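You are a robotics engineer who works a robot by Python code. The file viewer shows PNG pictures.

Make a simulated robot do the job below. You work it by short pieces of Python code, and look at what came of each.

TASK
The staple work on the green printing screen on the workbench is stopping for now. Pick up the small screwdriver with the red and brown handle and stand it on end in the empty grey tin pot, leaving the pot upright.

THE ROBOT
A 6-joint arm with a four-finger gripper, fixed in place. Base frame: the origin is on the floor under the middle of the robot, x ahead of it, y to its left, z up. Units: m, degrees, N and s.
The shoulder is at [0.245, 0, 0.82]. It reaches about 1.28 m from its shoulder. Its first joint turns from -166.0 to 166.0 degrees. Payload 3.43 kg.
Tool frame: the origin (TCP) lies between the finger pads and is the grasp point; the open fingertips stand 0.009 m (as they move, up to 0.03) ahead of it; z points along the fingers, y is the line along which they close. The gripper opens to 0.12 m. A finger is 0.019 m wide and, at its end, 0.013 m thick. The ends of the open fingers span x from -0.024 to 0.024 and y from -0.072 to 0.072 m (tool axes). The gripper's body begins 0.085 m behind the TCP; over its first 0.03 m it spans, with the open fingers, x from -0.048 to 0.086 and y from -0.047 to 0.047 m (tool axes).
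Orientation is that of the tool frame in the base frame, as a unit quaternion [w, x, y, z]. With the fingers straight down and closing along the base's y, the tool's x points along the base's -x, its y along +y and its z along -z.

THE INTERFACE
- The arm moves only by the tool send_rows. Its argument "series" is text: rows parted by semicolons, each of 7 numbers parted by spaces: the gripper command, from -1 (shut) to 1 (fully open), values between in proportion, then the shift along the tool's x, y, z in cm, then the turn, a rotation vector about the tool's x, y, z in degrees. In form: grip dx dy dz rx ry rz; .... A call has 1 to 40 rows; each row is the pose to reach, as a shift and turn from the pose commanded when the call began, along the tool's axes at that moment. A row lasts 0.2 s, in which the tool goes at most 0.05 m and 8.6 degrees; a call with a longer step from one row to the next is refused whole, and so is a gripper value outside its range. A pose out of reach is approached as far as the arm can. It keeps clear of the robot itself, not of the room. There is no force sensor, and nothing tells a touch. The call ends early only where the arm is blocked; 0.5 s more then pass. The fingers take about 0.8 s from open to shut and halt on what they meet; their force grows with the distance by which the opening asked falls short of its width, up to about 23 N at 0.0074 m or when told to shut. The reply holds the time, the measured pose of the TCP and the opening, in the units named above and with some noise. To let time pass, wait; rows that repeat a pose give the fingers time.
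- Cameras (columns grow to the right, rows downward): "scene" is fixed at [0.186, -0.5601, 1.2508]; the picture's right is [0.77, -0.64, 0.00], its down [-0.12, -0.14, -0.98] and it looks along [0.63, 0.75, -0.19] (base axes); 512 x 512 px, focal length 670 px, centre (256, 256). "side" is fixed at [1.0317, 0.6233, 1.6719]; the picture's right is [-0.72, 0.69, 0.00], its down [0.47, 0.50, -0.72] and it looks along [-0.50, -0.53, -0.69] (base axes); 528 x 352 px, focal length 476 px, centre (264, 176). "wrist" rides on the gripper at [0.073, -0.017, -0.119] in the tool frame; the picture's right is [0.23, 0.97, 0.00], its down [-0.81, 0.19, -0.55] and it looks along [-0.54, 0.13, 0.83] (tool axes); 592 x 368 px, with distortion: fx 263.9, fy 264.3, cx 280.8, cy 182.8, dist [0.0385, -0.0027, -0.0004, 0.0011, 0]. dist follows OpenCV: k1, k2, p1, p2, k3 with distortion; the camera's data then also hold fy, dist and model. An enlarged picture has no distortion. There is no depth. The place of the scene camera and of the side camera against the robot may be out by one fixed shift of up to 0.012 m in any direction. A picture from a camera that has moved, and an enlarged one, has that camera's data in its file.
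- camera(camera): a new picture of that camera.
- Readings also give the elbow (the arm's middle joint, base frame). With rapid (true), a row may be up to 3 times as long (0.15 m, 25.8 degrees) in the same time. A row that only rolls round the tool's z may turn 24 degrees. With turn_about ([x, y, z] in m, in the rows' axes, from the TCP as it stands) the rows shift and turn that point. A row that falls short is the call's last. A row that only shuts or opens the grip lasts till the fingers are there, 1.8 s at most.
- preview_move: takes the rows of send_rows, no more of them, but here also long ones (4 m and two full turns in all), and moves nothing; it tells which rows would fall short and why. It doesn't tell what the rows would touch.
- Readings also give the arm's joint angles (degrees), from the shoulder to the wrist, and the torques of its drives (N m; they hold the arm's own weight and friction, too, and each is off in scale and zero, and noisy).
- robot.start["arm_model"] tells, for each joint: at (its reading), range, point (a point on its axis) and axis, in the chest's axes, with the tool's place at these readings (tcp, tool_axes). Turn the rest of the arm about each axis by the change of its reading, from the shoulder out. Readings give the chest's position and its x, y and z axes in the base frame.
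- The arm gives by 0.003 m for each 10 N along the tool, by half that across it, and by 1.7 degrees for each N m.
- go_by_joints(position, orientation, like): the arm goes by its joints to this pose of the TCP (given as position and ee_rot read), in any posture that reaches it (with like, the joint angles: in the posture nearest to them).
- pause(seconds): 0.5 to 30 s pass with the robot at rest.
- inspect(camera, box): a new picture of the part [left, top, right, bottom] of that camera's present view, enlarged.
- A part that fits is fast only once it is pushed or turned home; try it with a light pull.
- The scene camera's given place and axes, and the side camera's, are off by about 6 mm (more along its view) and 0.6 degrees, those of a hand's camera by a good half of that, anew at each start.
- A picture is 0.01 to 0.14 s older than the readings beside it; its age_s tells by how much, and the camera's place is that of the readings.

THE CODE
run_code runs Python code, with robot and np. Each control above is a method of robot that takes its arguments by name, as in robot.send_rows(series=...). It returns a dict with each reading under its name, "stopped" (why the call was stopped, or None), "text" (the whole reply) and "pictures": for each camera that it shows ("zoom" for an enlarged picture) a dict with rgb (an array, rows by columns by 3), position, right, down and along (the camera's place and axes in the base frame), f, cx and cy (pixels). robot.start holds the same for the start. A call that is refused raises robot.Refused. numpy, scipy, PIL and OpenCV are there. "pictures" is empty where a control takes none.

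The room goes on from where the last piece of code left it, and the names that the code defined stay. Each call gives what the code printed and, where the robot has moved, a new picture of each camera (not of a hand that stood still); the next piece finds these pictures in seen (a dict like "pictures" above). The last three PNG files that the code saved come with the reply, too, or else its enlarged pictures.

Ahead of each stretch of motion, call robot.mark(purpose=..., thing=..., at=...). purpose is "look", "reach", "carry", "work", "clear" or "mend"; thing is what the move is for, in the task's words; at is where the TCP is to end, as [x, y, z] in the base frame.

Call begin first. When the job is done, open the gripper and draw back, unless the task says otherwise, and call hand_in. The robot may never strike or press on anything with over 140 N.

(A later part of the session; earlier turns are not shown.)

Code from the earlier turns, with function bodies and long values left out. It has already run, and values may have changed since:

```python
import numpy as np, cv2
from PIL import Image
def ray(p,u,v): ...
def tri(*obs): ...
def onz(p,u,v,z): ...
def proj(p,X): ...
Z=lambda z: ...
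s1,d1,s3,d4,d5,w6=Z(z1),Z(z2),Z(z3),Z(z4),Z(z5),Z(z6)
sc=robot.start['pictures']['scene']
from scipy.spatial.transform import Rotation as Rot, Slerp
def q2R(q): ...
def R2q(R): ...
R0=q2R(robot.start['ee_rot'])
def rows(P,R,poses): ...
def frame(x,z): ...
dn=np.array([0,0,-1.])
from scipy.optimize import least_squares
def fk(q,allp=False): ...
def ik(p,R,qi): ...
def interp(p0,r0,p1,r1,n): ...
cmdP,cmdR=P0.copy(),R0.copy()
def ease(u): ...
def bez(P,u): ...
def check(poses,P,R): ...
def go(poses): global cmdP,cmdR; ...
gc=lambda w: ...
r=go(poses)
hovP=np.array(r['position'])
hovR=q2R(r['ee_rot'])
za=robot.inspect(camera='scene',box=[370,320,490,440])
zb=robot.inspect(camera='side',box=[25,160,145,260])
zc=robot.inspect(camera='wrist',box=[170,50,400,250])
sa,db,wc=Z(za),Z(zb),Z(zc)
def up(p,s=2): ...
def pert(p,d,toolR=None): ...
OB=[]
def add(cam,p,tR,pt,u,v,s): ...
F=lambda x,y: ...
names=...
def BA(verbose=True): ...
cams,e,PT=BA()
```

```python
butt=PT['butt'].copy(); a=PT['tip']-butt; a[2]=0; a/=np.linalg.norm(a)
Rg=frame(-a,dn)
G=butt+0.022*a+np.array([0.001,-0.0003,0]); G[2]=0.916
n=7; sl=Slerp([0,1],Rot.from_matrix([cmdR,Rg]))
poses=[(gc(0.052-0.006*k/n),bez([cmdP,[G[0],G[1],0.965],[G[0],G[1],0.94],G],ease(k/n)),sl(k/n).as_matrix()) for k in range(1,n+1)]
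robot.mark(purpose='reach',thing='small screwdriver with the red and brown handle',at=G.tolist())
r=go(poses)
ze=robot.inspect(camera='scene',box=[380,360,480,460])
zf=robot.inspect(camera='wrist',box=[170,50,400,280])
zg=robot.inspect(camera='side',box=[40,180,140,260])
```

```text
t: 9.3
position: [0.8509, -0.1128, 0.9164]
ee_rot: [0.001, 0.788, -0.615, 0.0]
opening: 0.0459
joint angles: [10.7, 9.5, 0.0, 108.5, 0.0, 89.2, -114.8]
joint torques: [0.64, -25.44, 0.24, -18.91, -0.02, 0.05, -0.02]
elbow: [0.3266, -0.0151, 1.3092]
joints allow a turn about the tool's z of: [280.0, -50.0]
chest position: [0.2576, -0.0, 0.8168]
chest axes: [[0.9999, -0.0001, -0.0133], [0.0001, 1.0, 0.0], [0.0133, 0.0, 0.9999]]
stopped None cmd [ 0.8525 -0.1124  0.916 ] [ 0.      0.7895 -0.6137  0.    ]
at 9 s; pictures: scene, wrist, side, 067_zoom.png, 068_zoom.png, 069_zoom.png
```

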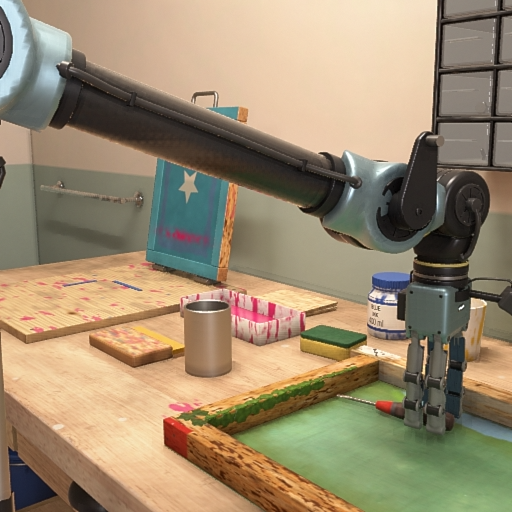

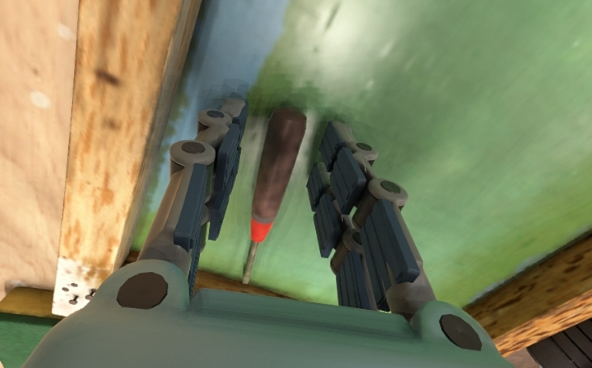

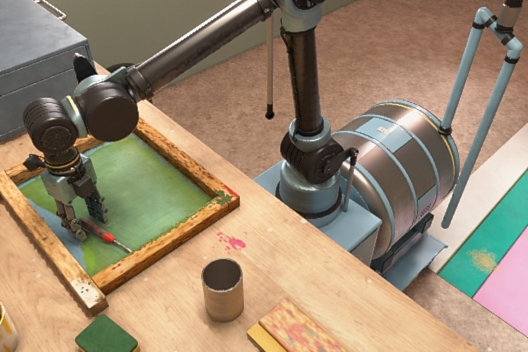

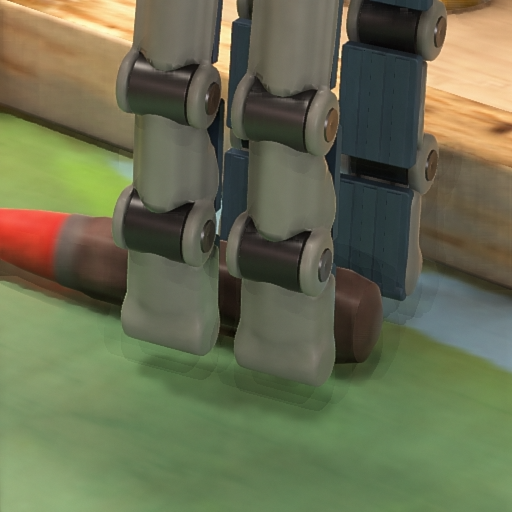

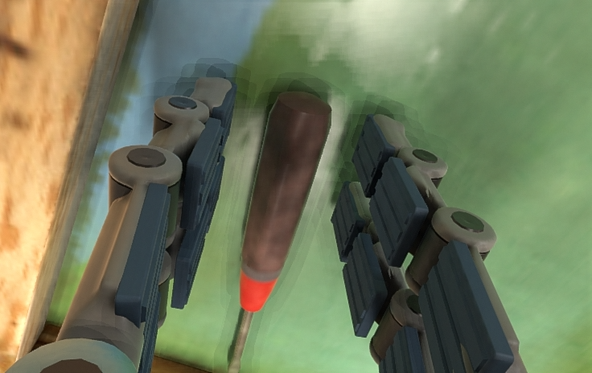

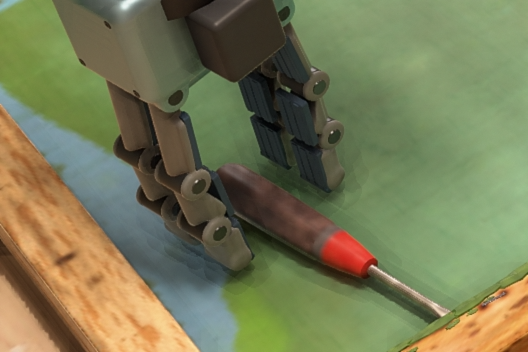

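```python
gP=np.array(r['position']); gR=q2R(r['ee_rot'])
se,wf,dg=Z(ze),Z(zf),Z(zg)
F2=lambda x,y:('F',x,y,gP,gR)
add('s',se,None,F2(.024,-.023),404,299,2.5); add('s',se,None,F2(.024,.034),318,386,3); add('s',se,None,F2(-.005,.034),203,356,3)
add('d',dg,None,F2(-.024,.023),328,191,1.5); add('d',dg,None,F2(-.024,-.023),253,255,1.5); add('d',dg,None,F2(.005,.023),287,168,1.5)
add('w',wf,gR,F2(.024,.023),368,115,2); add('w',wf,gR,F2(-.005,.023),346,182,2); add('w',wf,gR,F2(-.024,.023),331,221,2)
add('w',wf,gR,'butt',303,103,2.5); add('w',wf,gR,'rf',251,308,2.5)
cams,e,PT=BA(False)
print('tips vs axis',gP[2]-e-PT['butt'][2],'tips vs mesh',gP[2]-e-PT['icb'][2])
for k in ('butt','rf','tip'): print(k,(gR.T@(PT[k]-gP)).round(4))
```

```text
cost 31.276618824790805 e 0.029358934236077307 0.0025572619041612436
s [-6.   0.1 -1.4] [-0.33  0.33 -0.51]
d [-2.2  1.2 -1. ] [ 0.33 -0.03  0.46]
w [-4.4 -0.1 -0.2] [-0.12 -0.02 -0.26]
butt [ 0.8573 -0.134   0.8895] [0.0006 0.0005 0.0026]
rf [ 0.8323 -0.0372  0.8891] [0.0006 0.0006 0.0026]
tip [0.8178 0.0189 0.8873] [0.0009 0.0011 0.0028]
nail [0.9236 0.0403 0.9182] [0.0017 0.0017 0.003 ]
pot [0.7573 0.2305 0.9791] [0.0012 0.0012 0.0029]
potb [0.7573 0.2305 0.8767] [0.0013 0.0012 0.003 ]
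ic [0.9143 0.0272 0.9124] [0.0015 0.0013 0.0028]
icb [0.9144 0.0271 0.8819] [0.0015 0.0013 0.0029]
fc [0.57   0.0615 0.9125] [0.0019 0.0023 0.0028]
tips vs axis -0.0024802135679761195 tips vs mesh 0.005132134541986466
butt [ 0.0221 -0.0011  0.0269]
rf [-0.0779 -0.0004  0.0272]
tip [-0.1359  0.      0.0289]
at 9 s; pictures: none, as the robot has not moved
```

```python
G2=cmdP+np.array([0.0005,0,-0.0025])
robot.mark(purpose='reach',thing='small screwdriver with the red and brown handle',at=G2.tolist())
r=go([(gc(0.036),G2,cmdR),(gc(0.026),G2,cmdR),(-1,G2,cmdR)])
ze2=robot.inspect(camera='scene',box=[380,360,480,460])
zf2=robot.inspect(camera='wrist',box=[170,50,400,280])
```

```text
t: 10.4
position: [0.851, -0.113, 0.9151]
ee_rot: [-0.003, 0.788, -0.616, 0.0]
opening: 0.0224
joint angles: [10.9, 9.5, 0.0, 108.7, 0.4, 89.1, -114.9]
joint torques: [0.22, -25.51, 0.02, -18.54, -0.05, -0.1, 0.02]
elbow: [0.3275, -0.015, 1.3096]
joints allow a turn about the tool's z of: [280.0, -50.0]
chest position: [0.2576, -0.0, 0.8168]
chest axes: [[0.9999, -0.0001, -0.0133], [0.0001, 1.0, 0.0], [0.0133, 0.0, 0.9999]]
stopped None cmd [ 0.853  -0.1124  0.9135] [ 0.      0.7895 -0.6137  0.    ]
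at 10 s; pictures: scene, wrist, side, 072_zoom.png, 073_zoom.png
```

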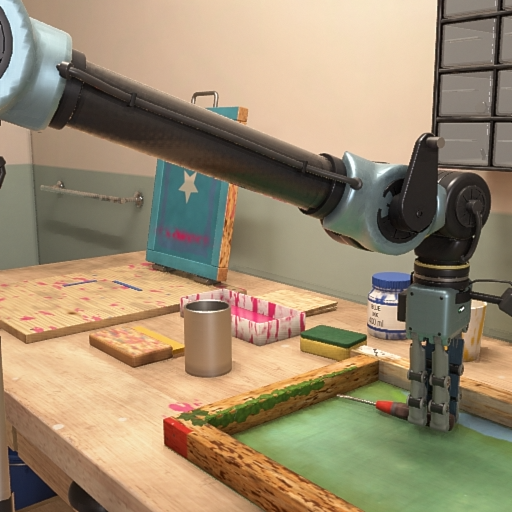

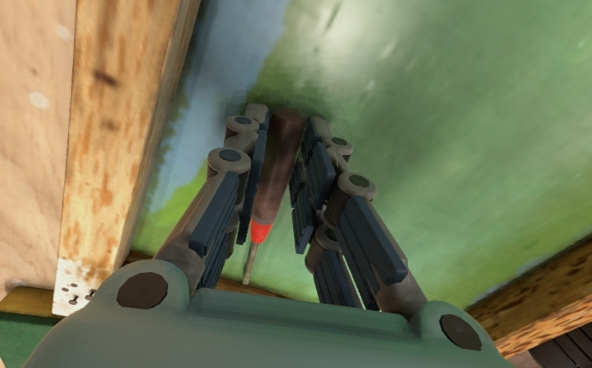

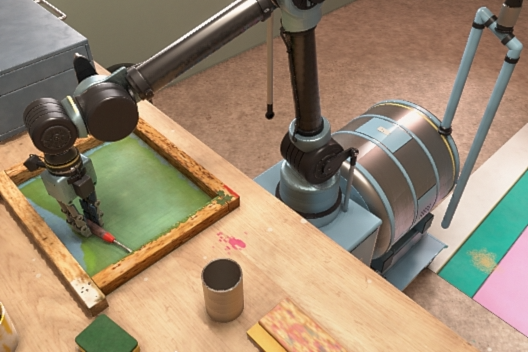

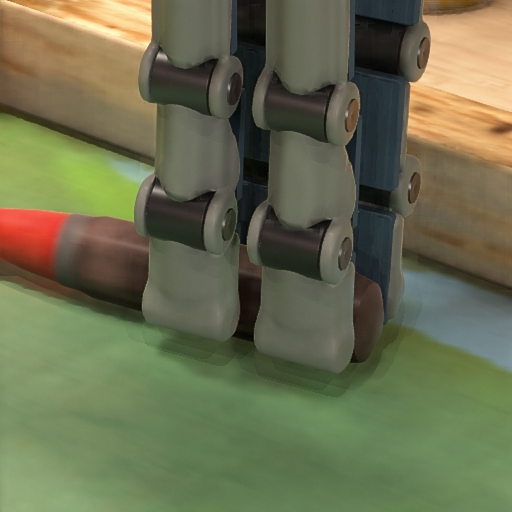

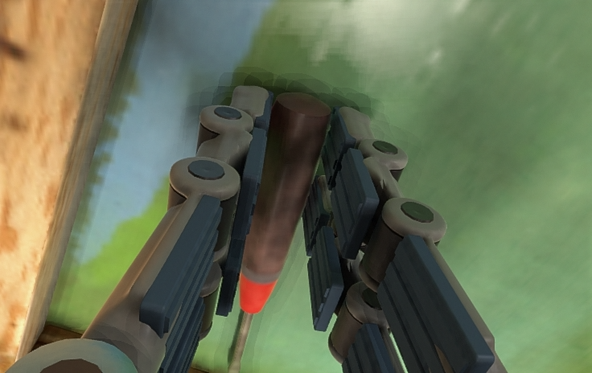

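```python
tipT=np.array([-0.136,0,0.027])
az=np.radians(-35);b=np.radians(16);h=np.array([np.cos(az),np.sin(az),0])
Rp=frame(-dn,h*np.cos(b)+dn*np.sin(b))
pot=np.array([0.758,0.2305,0.979]); floor=0.880
ax=Rp[:,0]
tipEnd=np.array([pot[0],pot[1],floor])-0.021*h
tipHov=tipEnd+ax*(0.125/ax[2])
PH=tipHov-Rp@tipT
print(tipHov,PH)
n=26; sl=Slerp([0,1],Rot.from_matrix([cmdR,Rp]))
poses=[]
for k in range(1,n+1):
    u=ease(k/n)
    w=ease(np.clip((k-4)/(n-6),0,1))
    p=bez([cmdP,cmdP+[0,-0.005,0.16],cmdP+[-0.02,0.05,0.25],PH+[0.01,-0.06,0.07],PH],u)
    poses.append((-1,p,sl(w).as_matrix()))
    print(k,p.round(3),(p+poses[-1][2]@tipT).round(3))
print(check(poses,cmdP,cmdR))
PE=tipEnd-Rp@tipT
print(robot.preview_move(series=rows(cmdP,cmdR,poses+[(-1,PE,Rp),(1,PE-0.1*h+[0,0,0.08],Rp)]))['text'])
```

```text
[0.77015882 0.22198631 1.005     ] [0.77960578 0.21537147 1.1431738 ]
1 [ 0.853 -0.113  0.916] [0.819 0.019 0.889]
2 [ 0.853 -0.113  0.924] [0.819 0.019 0.897]
3 [ 0.853 -0.113  0.937] [0.819 0.019 0.91 ]
4 [ 0.852 -0.112  0.953] [0.819 0.02  0.926]
5 [ 0.852 -0.111  0.972] [0.818 0.021 0.943]
6 [ 0.851 -0.108  0.993] [0.816 0.023 0.961]
7 [ 0.849 -0.103  1.015] [0.812 0.026 0.978]
8 [ 0.847 -0.095  1.038] [0.808 0.031 0.993]
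9 [ 0.844 -0.084  1.06 ] [0.803 0.037 1.007]
10 [ 0.84  -0.07   1.082] [0.797 0.046 1.019]
11 [ 0.836 -0.052  1.102] [0.792 0.057 1.03 ]
12 [ 0.831 -0.031  1.121] [0.786 0.07  1.038]
13 [ 0.825 -0.007  1.137] [0.781 0.085 1.043]
14 [0.819 0.019 1.15 ] [0.777 0.102 1.047]
15 [0.813 0.046 1.16 ] [0.773 0.119 1.049]
16 [0.807 0.074 1.167] [0.771 0.136 1.049]
17 [0.802 0.101 1.172] [0.769 0.152 1.047]
18 [0.796 0.127 1.173] [0.768 0.167 1.044]
19 [0.792 0.149 1.172] [0.768 0.18  1.039]
20 [0.788 0.169 1.169] [0.769 0.192 1.033]
21 [0.785 0.184 1.164] [0.77  0.201 1.027]
22 [0.783 0.197 1.158] [0.771 0.208 1.021]
23 [0.781 0.205 1.153] [0.771 0.213 1.014]
24 [0.78  0.211 1.148] [0.771 0.218 1.01 ]
25 [0.78  0.214 1.144] [0.77  0.221 1.006]
26 [0.78  0.215 1.143] [0.77  0.222 1.005]
(np.float64(0.03), np.float64(6.21))
every row is in reach
at 10 s; pictures: scene, wrist, side
```

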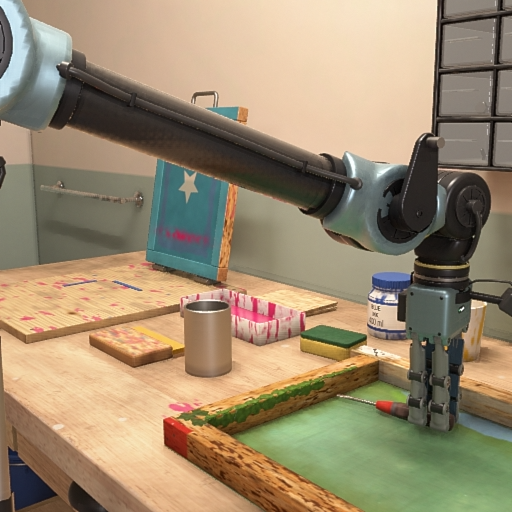

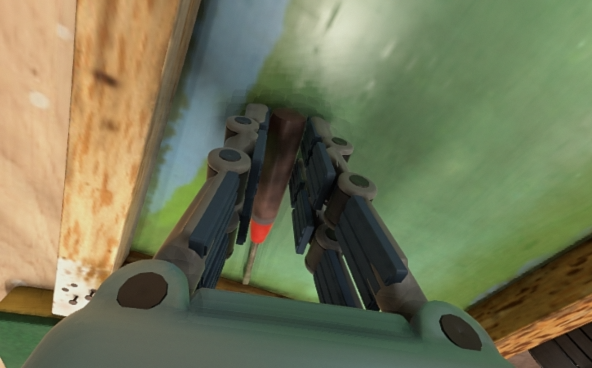

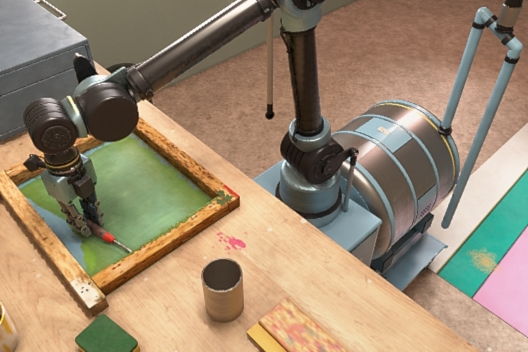

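```python
robot.mark(purpose='carry',thing='small screwdriver with the red and brown handle',at=PH.tolist())
r=go(poses)
cP=np.array(r['position']); cR=q2R(r['ee_rot'])
zh=robot.inspect(camera='scene',box=[120,160,320,360])
zi=robot.inspect(camera='side',box=[150,170,310,330])
zj=robot.inspect(camera='wrist',box=[150,80,380,330])
```

```text
t: 15.9
position: [0.7778, 0.2139, 1.1455]
ee_rot: [0.18, 0.761, -0.242, 0.574]
opening: 0.0224
joint angles: [-46.9, -6.4, 0.0, 102.4, -74.5, 82.2, -91.5]
joint torques: [1.3, -15.97, -0.24, -20.35, -2.33, 0.06, -0.03]
elbow: [0.2075, -0.0408, 1.3137]
joints allow a turn about the tool's z of: [260.0, -80.0]
chest position: [0.2576, -0.0, 0.8168]
chest axes: [[0.9999, -0.0001, -0.0133], [0.0001, 1.0, 0.0], [0.0133, 0.0, 0.9999]]
stopped None cmd [0.7796 0.2154 1.1432] [ 0.181   0.7617 -0.2402  0.574 ]
at 16 s; pictures: scene, wrist, side, 078_zoom.png, 079_zoom.png, 080_zoom.png
```

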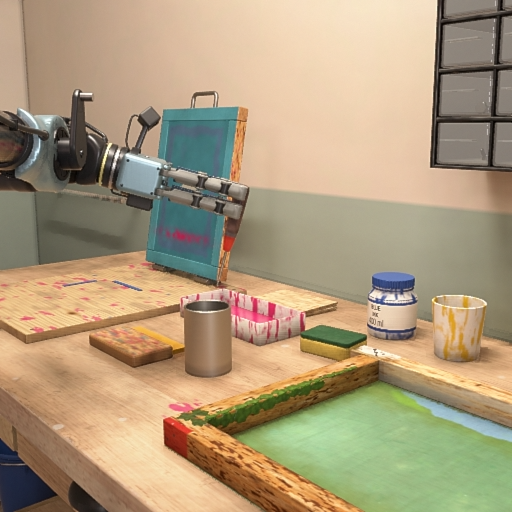

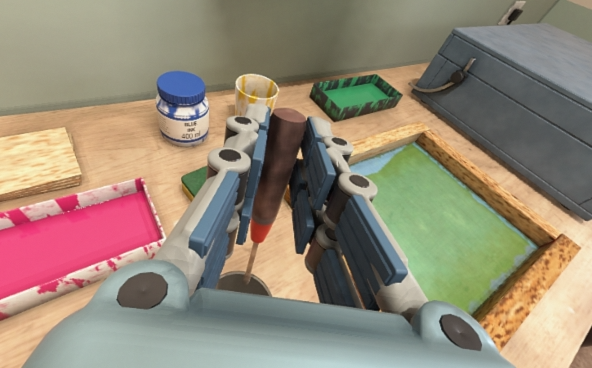

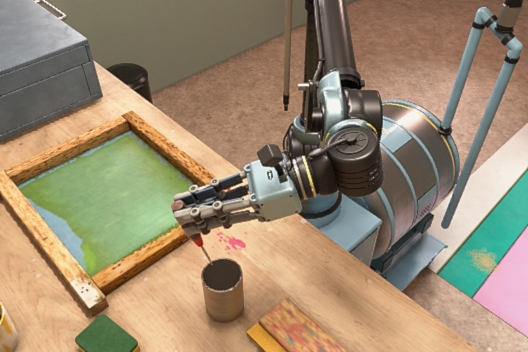

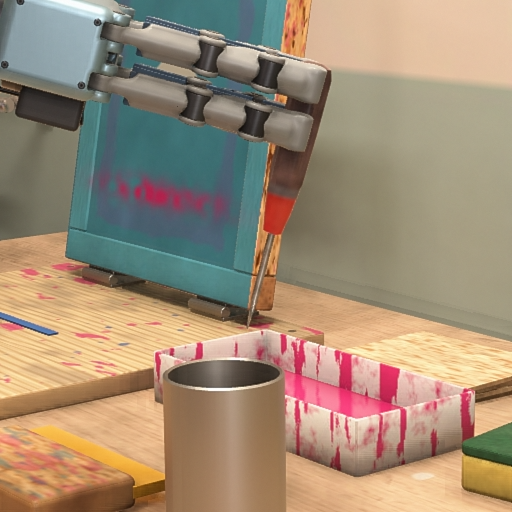

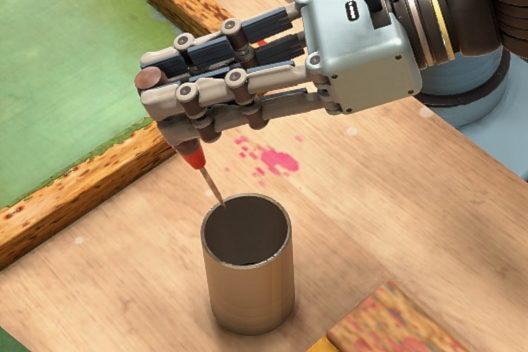

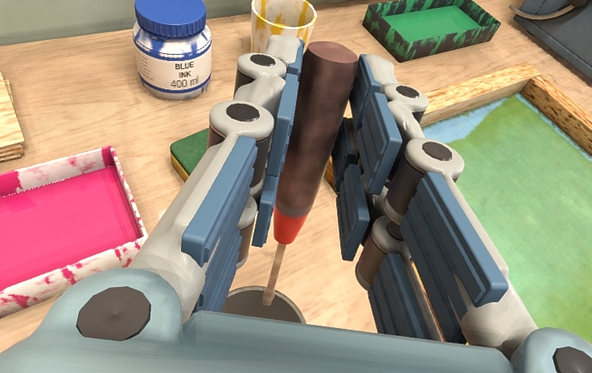

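```python
sh,di,wj=Z(zh),Z(zi),Z(zj)
S=lambda p:pert(p,cams['s']); D=lambda p:pert(p,cams['d'])
tp,_=tri((S(sh),248.5,326),(D(di),224,208)); print('tip',tp,_, 'expected',cP+cR@tipT)
bt,_=tri((S(sh),319,67),(D(di),150,77)); print('butt',bt,_,'expected',cP+cR@np.array([0.022,0,0.027]))
pt_,_=tri((S(s3),243,108),(D(d4),252,117)); print('pot top',pt_,_)
pb_,_=tri((S(s3),248,437),(D(d4),263,241)); print('pot bot',pb_,_)
dep=(pt_-s3['position'])@s3['along']
print('outer dia',(365-121)/s3['f']*dep,'inner',(355-131)/s3['f']*dep)
print('tip rel pot: along h',(tp-pt_)@h,'across',(tp-pt_)@np.cross([0,0,1],h),'above',tp[2]-pt_[2],'len',np.linalg.norm(bt-tp))
print('lean',np.degrees(np.arccos((bt-tp)[2]/np.linalg.norm(bt-tp))))
im=up(s3)
th=np.linspace(0,2*np.pi,60)
for c in (pt_,pb_):
    for u,v in proj(S(s3),c+0.0347*np.stack([np.cos(th),np.sin(th),0*th],1)): cv2.circle(im,(int(u*2),int(v*2)),2,(0,255,255),-1)
Image.fromarray(im).save('pot.png')
im=up(d4)
for c in (pt_,pb_):
    for u,v in proj(D(d4),c+0.0347*np.stack([np.cos(th),np.sin(th),0*th],1)): cv2.circle(im,(int(u*2),int(v*2)),2,(0,255,255),-1)
for u,v in proj(D(d4),pb_+[0,0,0.003]+0.032*np.stack([np.cos(th),np.sin(th),0*th],1)): cv2.circle(im,(int(u*2),int(v*2)),2,(255,0,255),-1)
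Image.fromarray(im).save('pot2.png')
```

```text
tip [0.7678 0.2197 1.0084] [0.0002, 0.0002] expected [0.76863828 0.22099419 1.00733077]
butt [0.799  0.1947 1.1593] [0.0017, 0.0017] expected [0.80396378 0.19543689 1.15919563]
pot top [0.7571 0.2305 0.979 ] [0.0, 0.0]
pot bot [0.7576 0.2305 0.8766] [0.0003, 0.0003]
outer dia 0.07161787761315912 inner 0.06574755977601493
tip rel pot: along h 0.014959552386483548 across -0.002709574209364897 above 0.02939999999999998 len 0.15610653413614695
lean 14.839387098891647
at 16 s; pictures: pot.png, pot2.png
```

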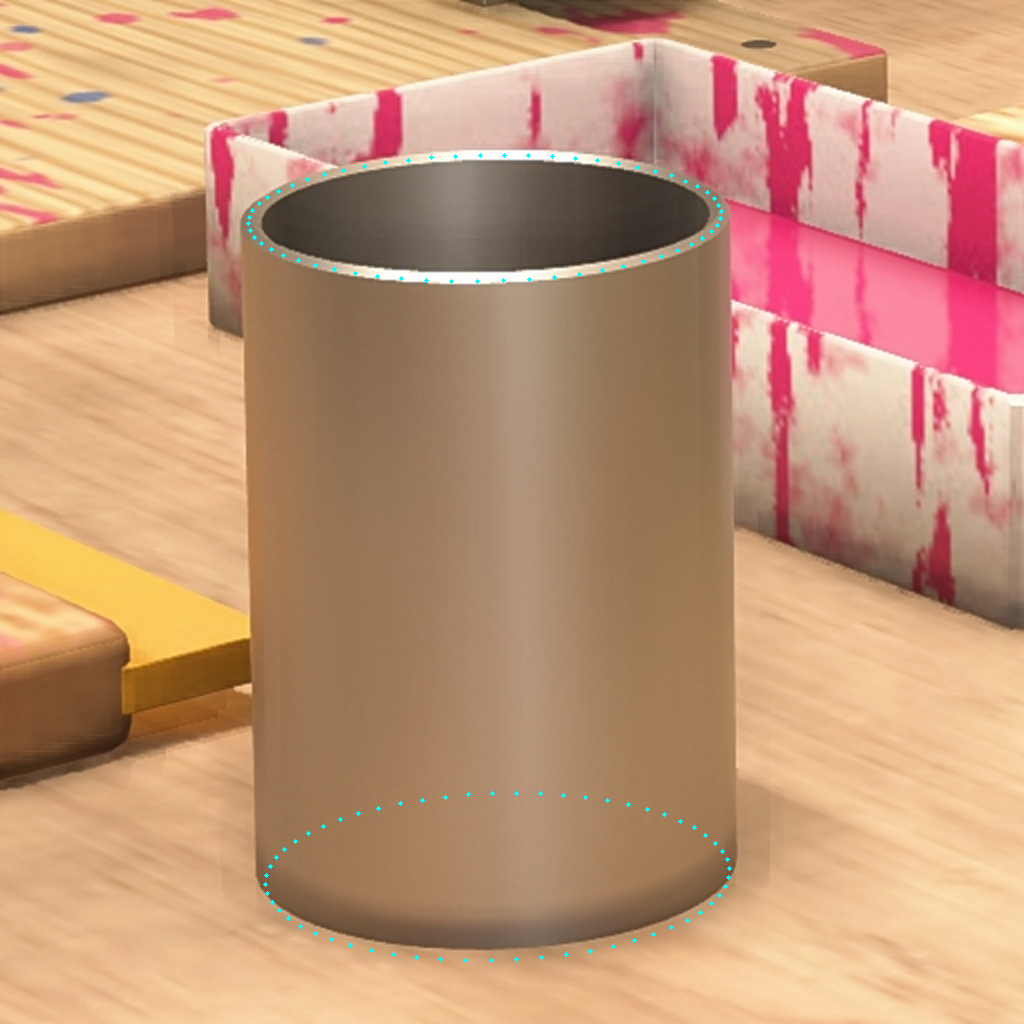

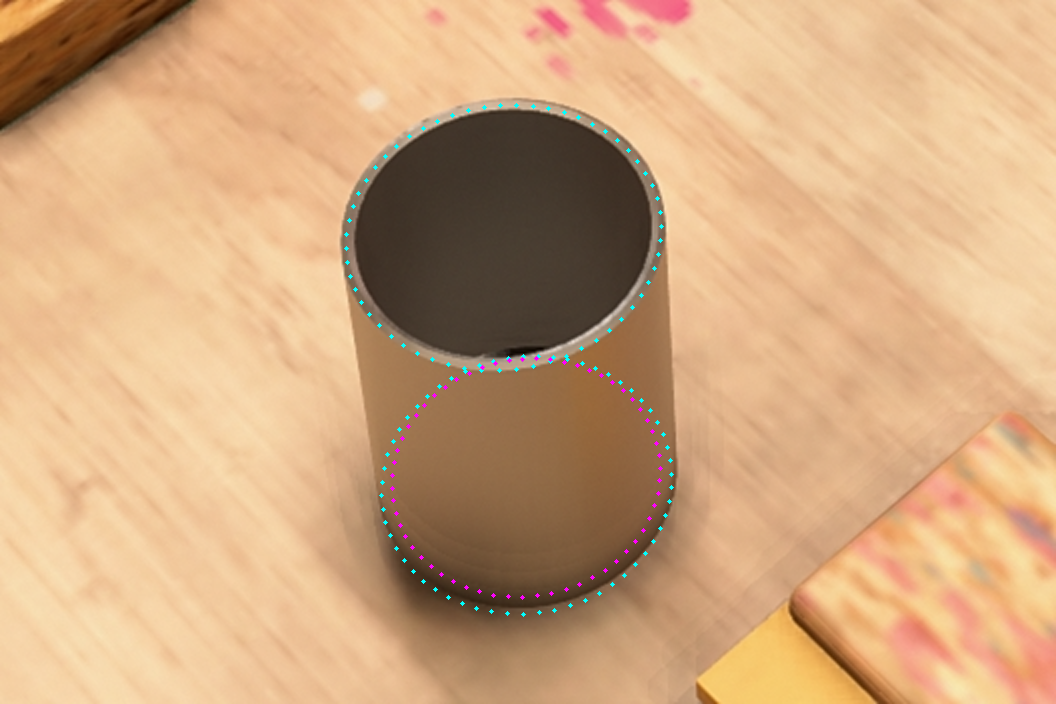

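```python
side=np.cross([0,0,1],h)
b2=np.radians(21); Rp2=frame(-dn,h*np.cos(b2)+dn*np.sin(b2))
tipCmd=cmdP+cmdR@tipT
goal=pt_+(-0.024)*h+np.array([0,0,-0.0945])
tipGoalCmd=tipCmd+(goal-tp)
n=12; sl=Slerp([0,1],Rot.from_matrix([cmdR,Rp2]))
poses=[]
for k in range(1,n+1):
    u=ease(k/n); R_=sl(u).as_matrix()
    t_=tipCmd+(tipGoalCmd-tipCmd)*u
    poses.append((-1,t_-R_@tipT,R_))
print(check(poses,cmdP,cmdR),poses[-1][1])
robot.mark(purpose='carry',thing='small screwdriver with the red and brown handle',at=poses[-1][1].tolist())
r=go(poses)
zk=robot.inspect(camera='scene',box=[150,255,280,385])
zl=robot.inspect(camera='side',box=[160,210,300,330])
```

```text
(np.float64(0.0159), np.float64(0.62)) [0.75907494 0.2330551  1.01774287]
t: 18.6
position: [0.7579, 0.2317, 1.0196]
ee_rot: [0.168, 0.786, -0.248, 0.541]
opening: 0.0224
joint angles: [-49.3, -1.7, 0.0, 117.4, -69.5, 84.4, -91.4]
joint torques: [0.22, -17.69, 0.27, -19.1, -2.21, -0.07, 0.01]
elbow: [0.2364, -0.0122, 1.3166]
joints allow a turn about the tool's z of: [260.0, -80.0]
chest position: [0.2576, -0.0, 0.8168]
chest axes: [[0.9999, 0.0, -0.0133], [0.0, 1.0, -0.0001], [0.0133, 0.0001, 0.9999]]
stopped None cmd [0.7591 0.2331 1.0177] [ 0.1703  0.786  -0.2478  0.5402]
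at 19 s; pictures: scene, wrist, side, 083_zoom.png, 084_zoom.png
```

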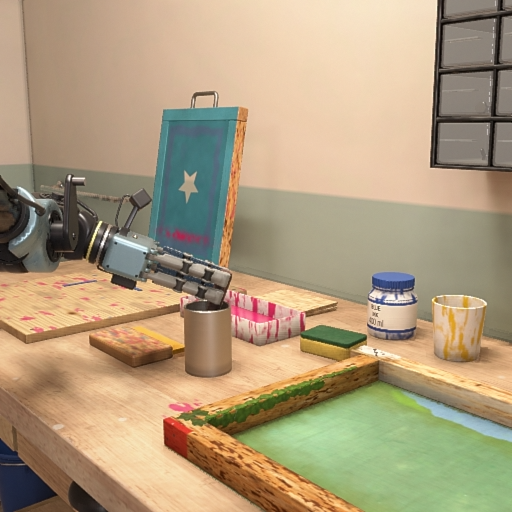

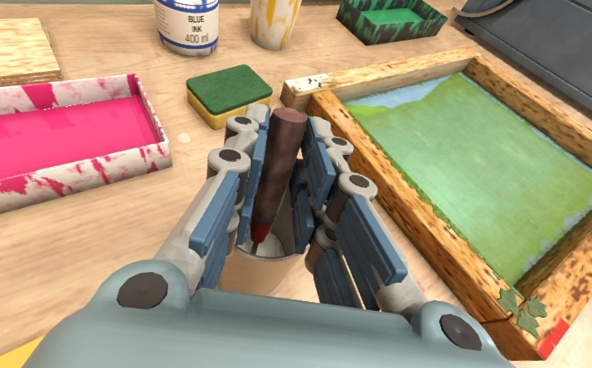

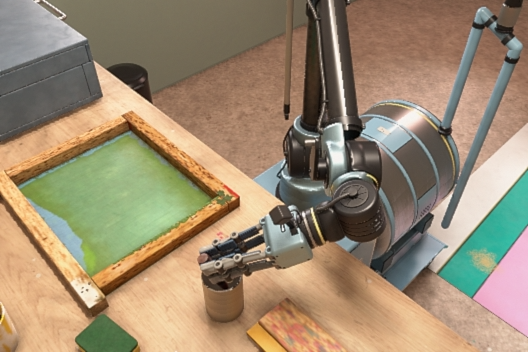

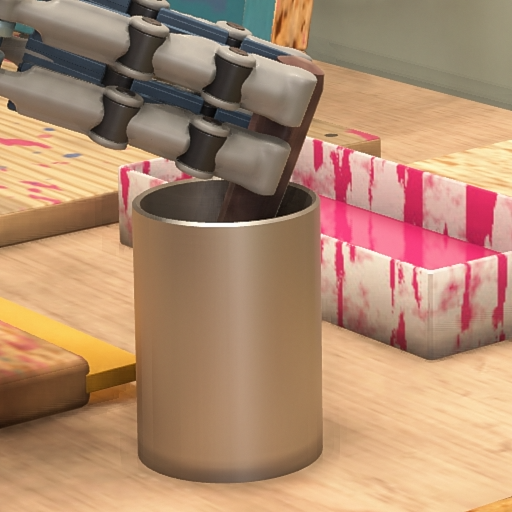

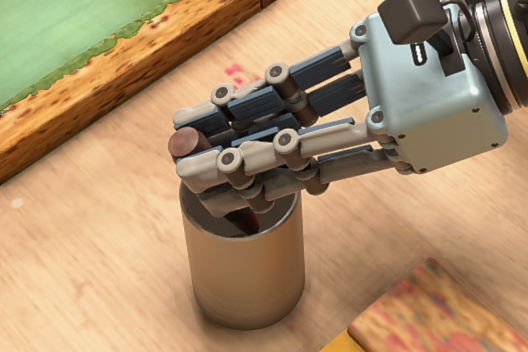

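```python
back=cmdP-0.10*h+np.array([0,0,0.11])
poses=[(gc(0.028),cmdP,cmdR),(gc(0.05),cmdP,cmdR)]
n=9
for k in range(1,n+1):
    u=ease(k/n)
    poses.append((gc(0.05)+(1-gc(0.05))*min(1,k/7),bez([cmdP,cmdP-0.06*cmdR[:,2]+[0,0,0.005],back],u),cmdR))
print(check(poses,cmdP,cmdR))
robot.mark(purpose='clear',thing='small screwdriver with the red and brown handle',at=back.tolist())
r=go(poses)
zm=robot.inspect(camera='scene',box=[150,255,280,385])
zn=robot.inspect(camera='side',box=[160,210,300,330])
```

```text
(np.float64(0.0253), 0)
t: 21.8
position: [0.6746, 0.2898, 1.1299]
ee_rot: [0.169, 0.787, -0.248, 0.539]
opening: 0.12
joint angles: [-61.6, -6.4, 0.0, 101.8, -69.2, 95.7, -87.3]
joint torques: [0.7, -15.23, 0.57, -19.55, -2.17, 0.22, -0.01]
elbow: [0.2182, -0.0489, 1.3156]
joints allow a turn about the tool's z of: [260.0, -80.0]
chest position: [0.2576, -0.0, 0.8169]
chest axes: [[0.9999, 0.0, -0.0133], [0.0, 1.0, -0.0001], [0.0133, 0.0001, 0.9999]]
stopped None cmd [0.6772 0.2904 1.1277] [ 0.1703  0.786  -0.2478  0.5402]
at 22 s; pictures: scene, wrist, side, 087_zoom.png, 088_zoom.png
```

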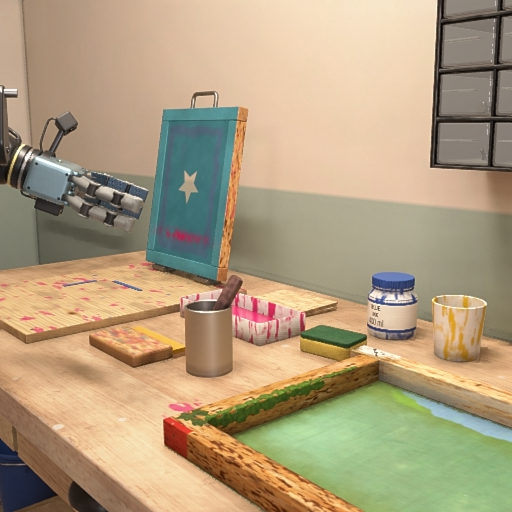

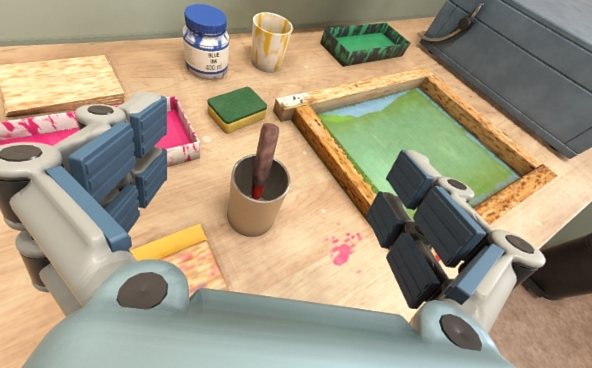

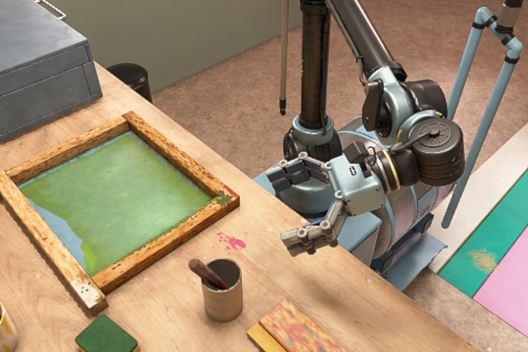

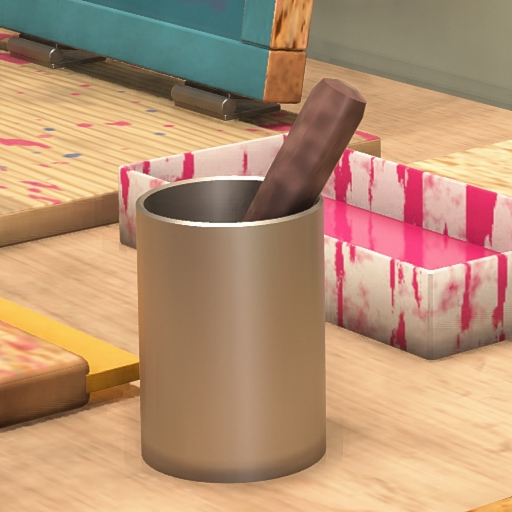

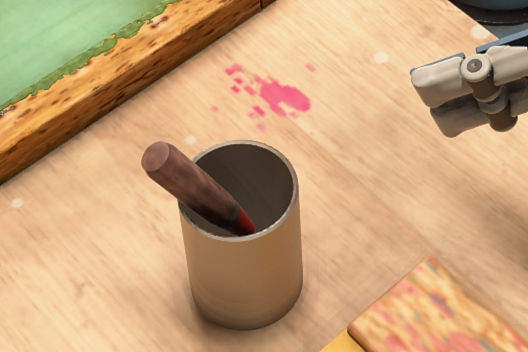

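```python
import time; time.sleep(2)
zo=robot.inspect(camera='scene',box=[150,255,280,385])
A_=cv2.GaussianBlur(Z(zm)['rgb'],(7,7),0).astype(float);B_=cv2.GaussianBlur(Z(zo)['rgb'],(7,7),0).astype(float)
print('max change',np.abs(A_-B_).max())
b_,_=tri((S(Z(zo)),346,90),(D(Z(zn)),155,156)); p_,_2=tri((S(Z(zo)),230,201),(D(Z(zn)),239,191))
print('butt',b_,_,'pot top',p_,'pot shift',(p_-pt_).round(4))
print('lean',np.degrees(np.arccos((b_[2]-0.883)/0.157)))
```

```text
max change 2.0
butt [0.7946 0.204  1.0216] [0.0003, 0.0003] pot top [0.7582 0.23   0.9789] pot shift [ 0.0011 -0.0005 -0.0001]
lean 28.017696617121555
at 22 s; pictures: 090_zoom.png
```

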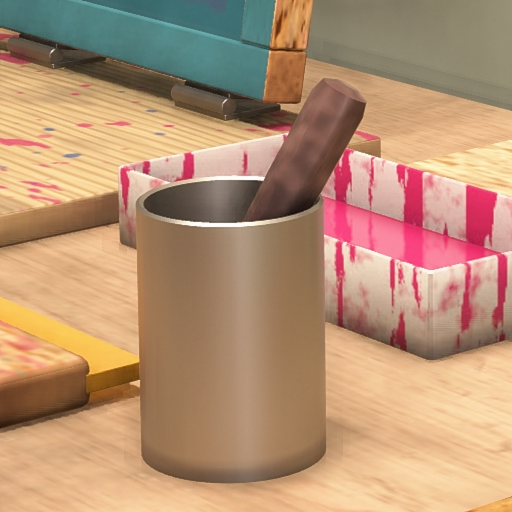

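Request:
hand_in()

```text
Handed in.
```

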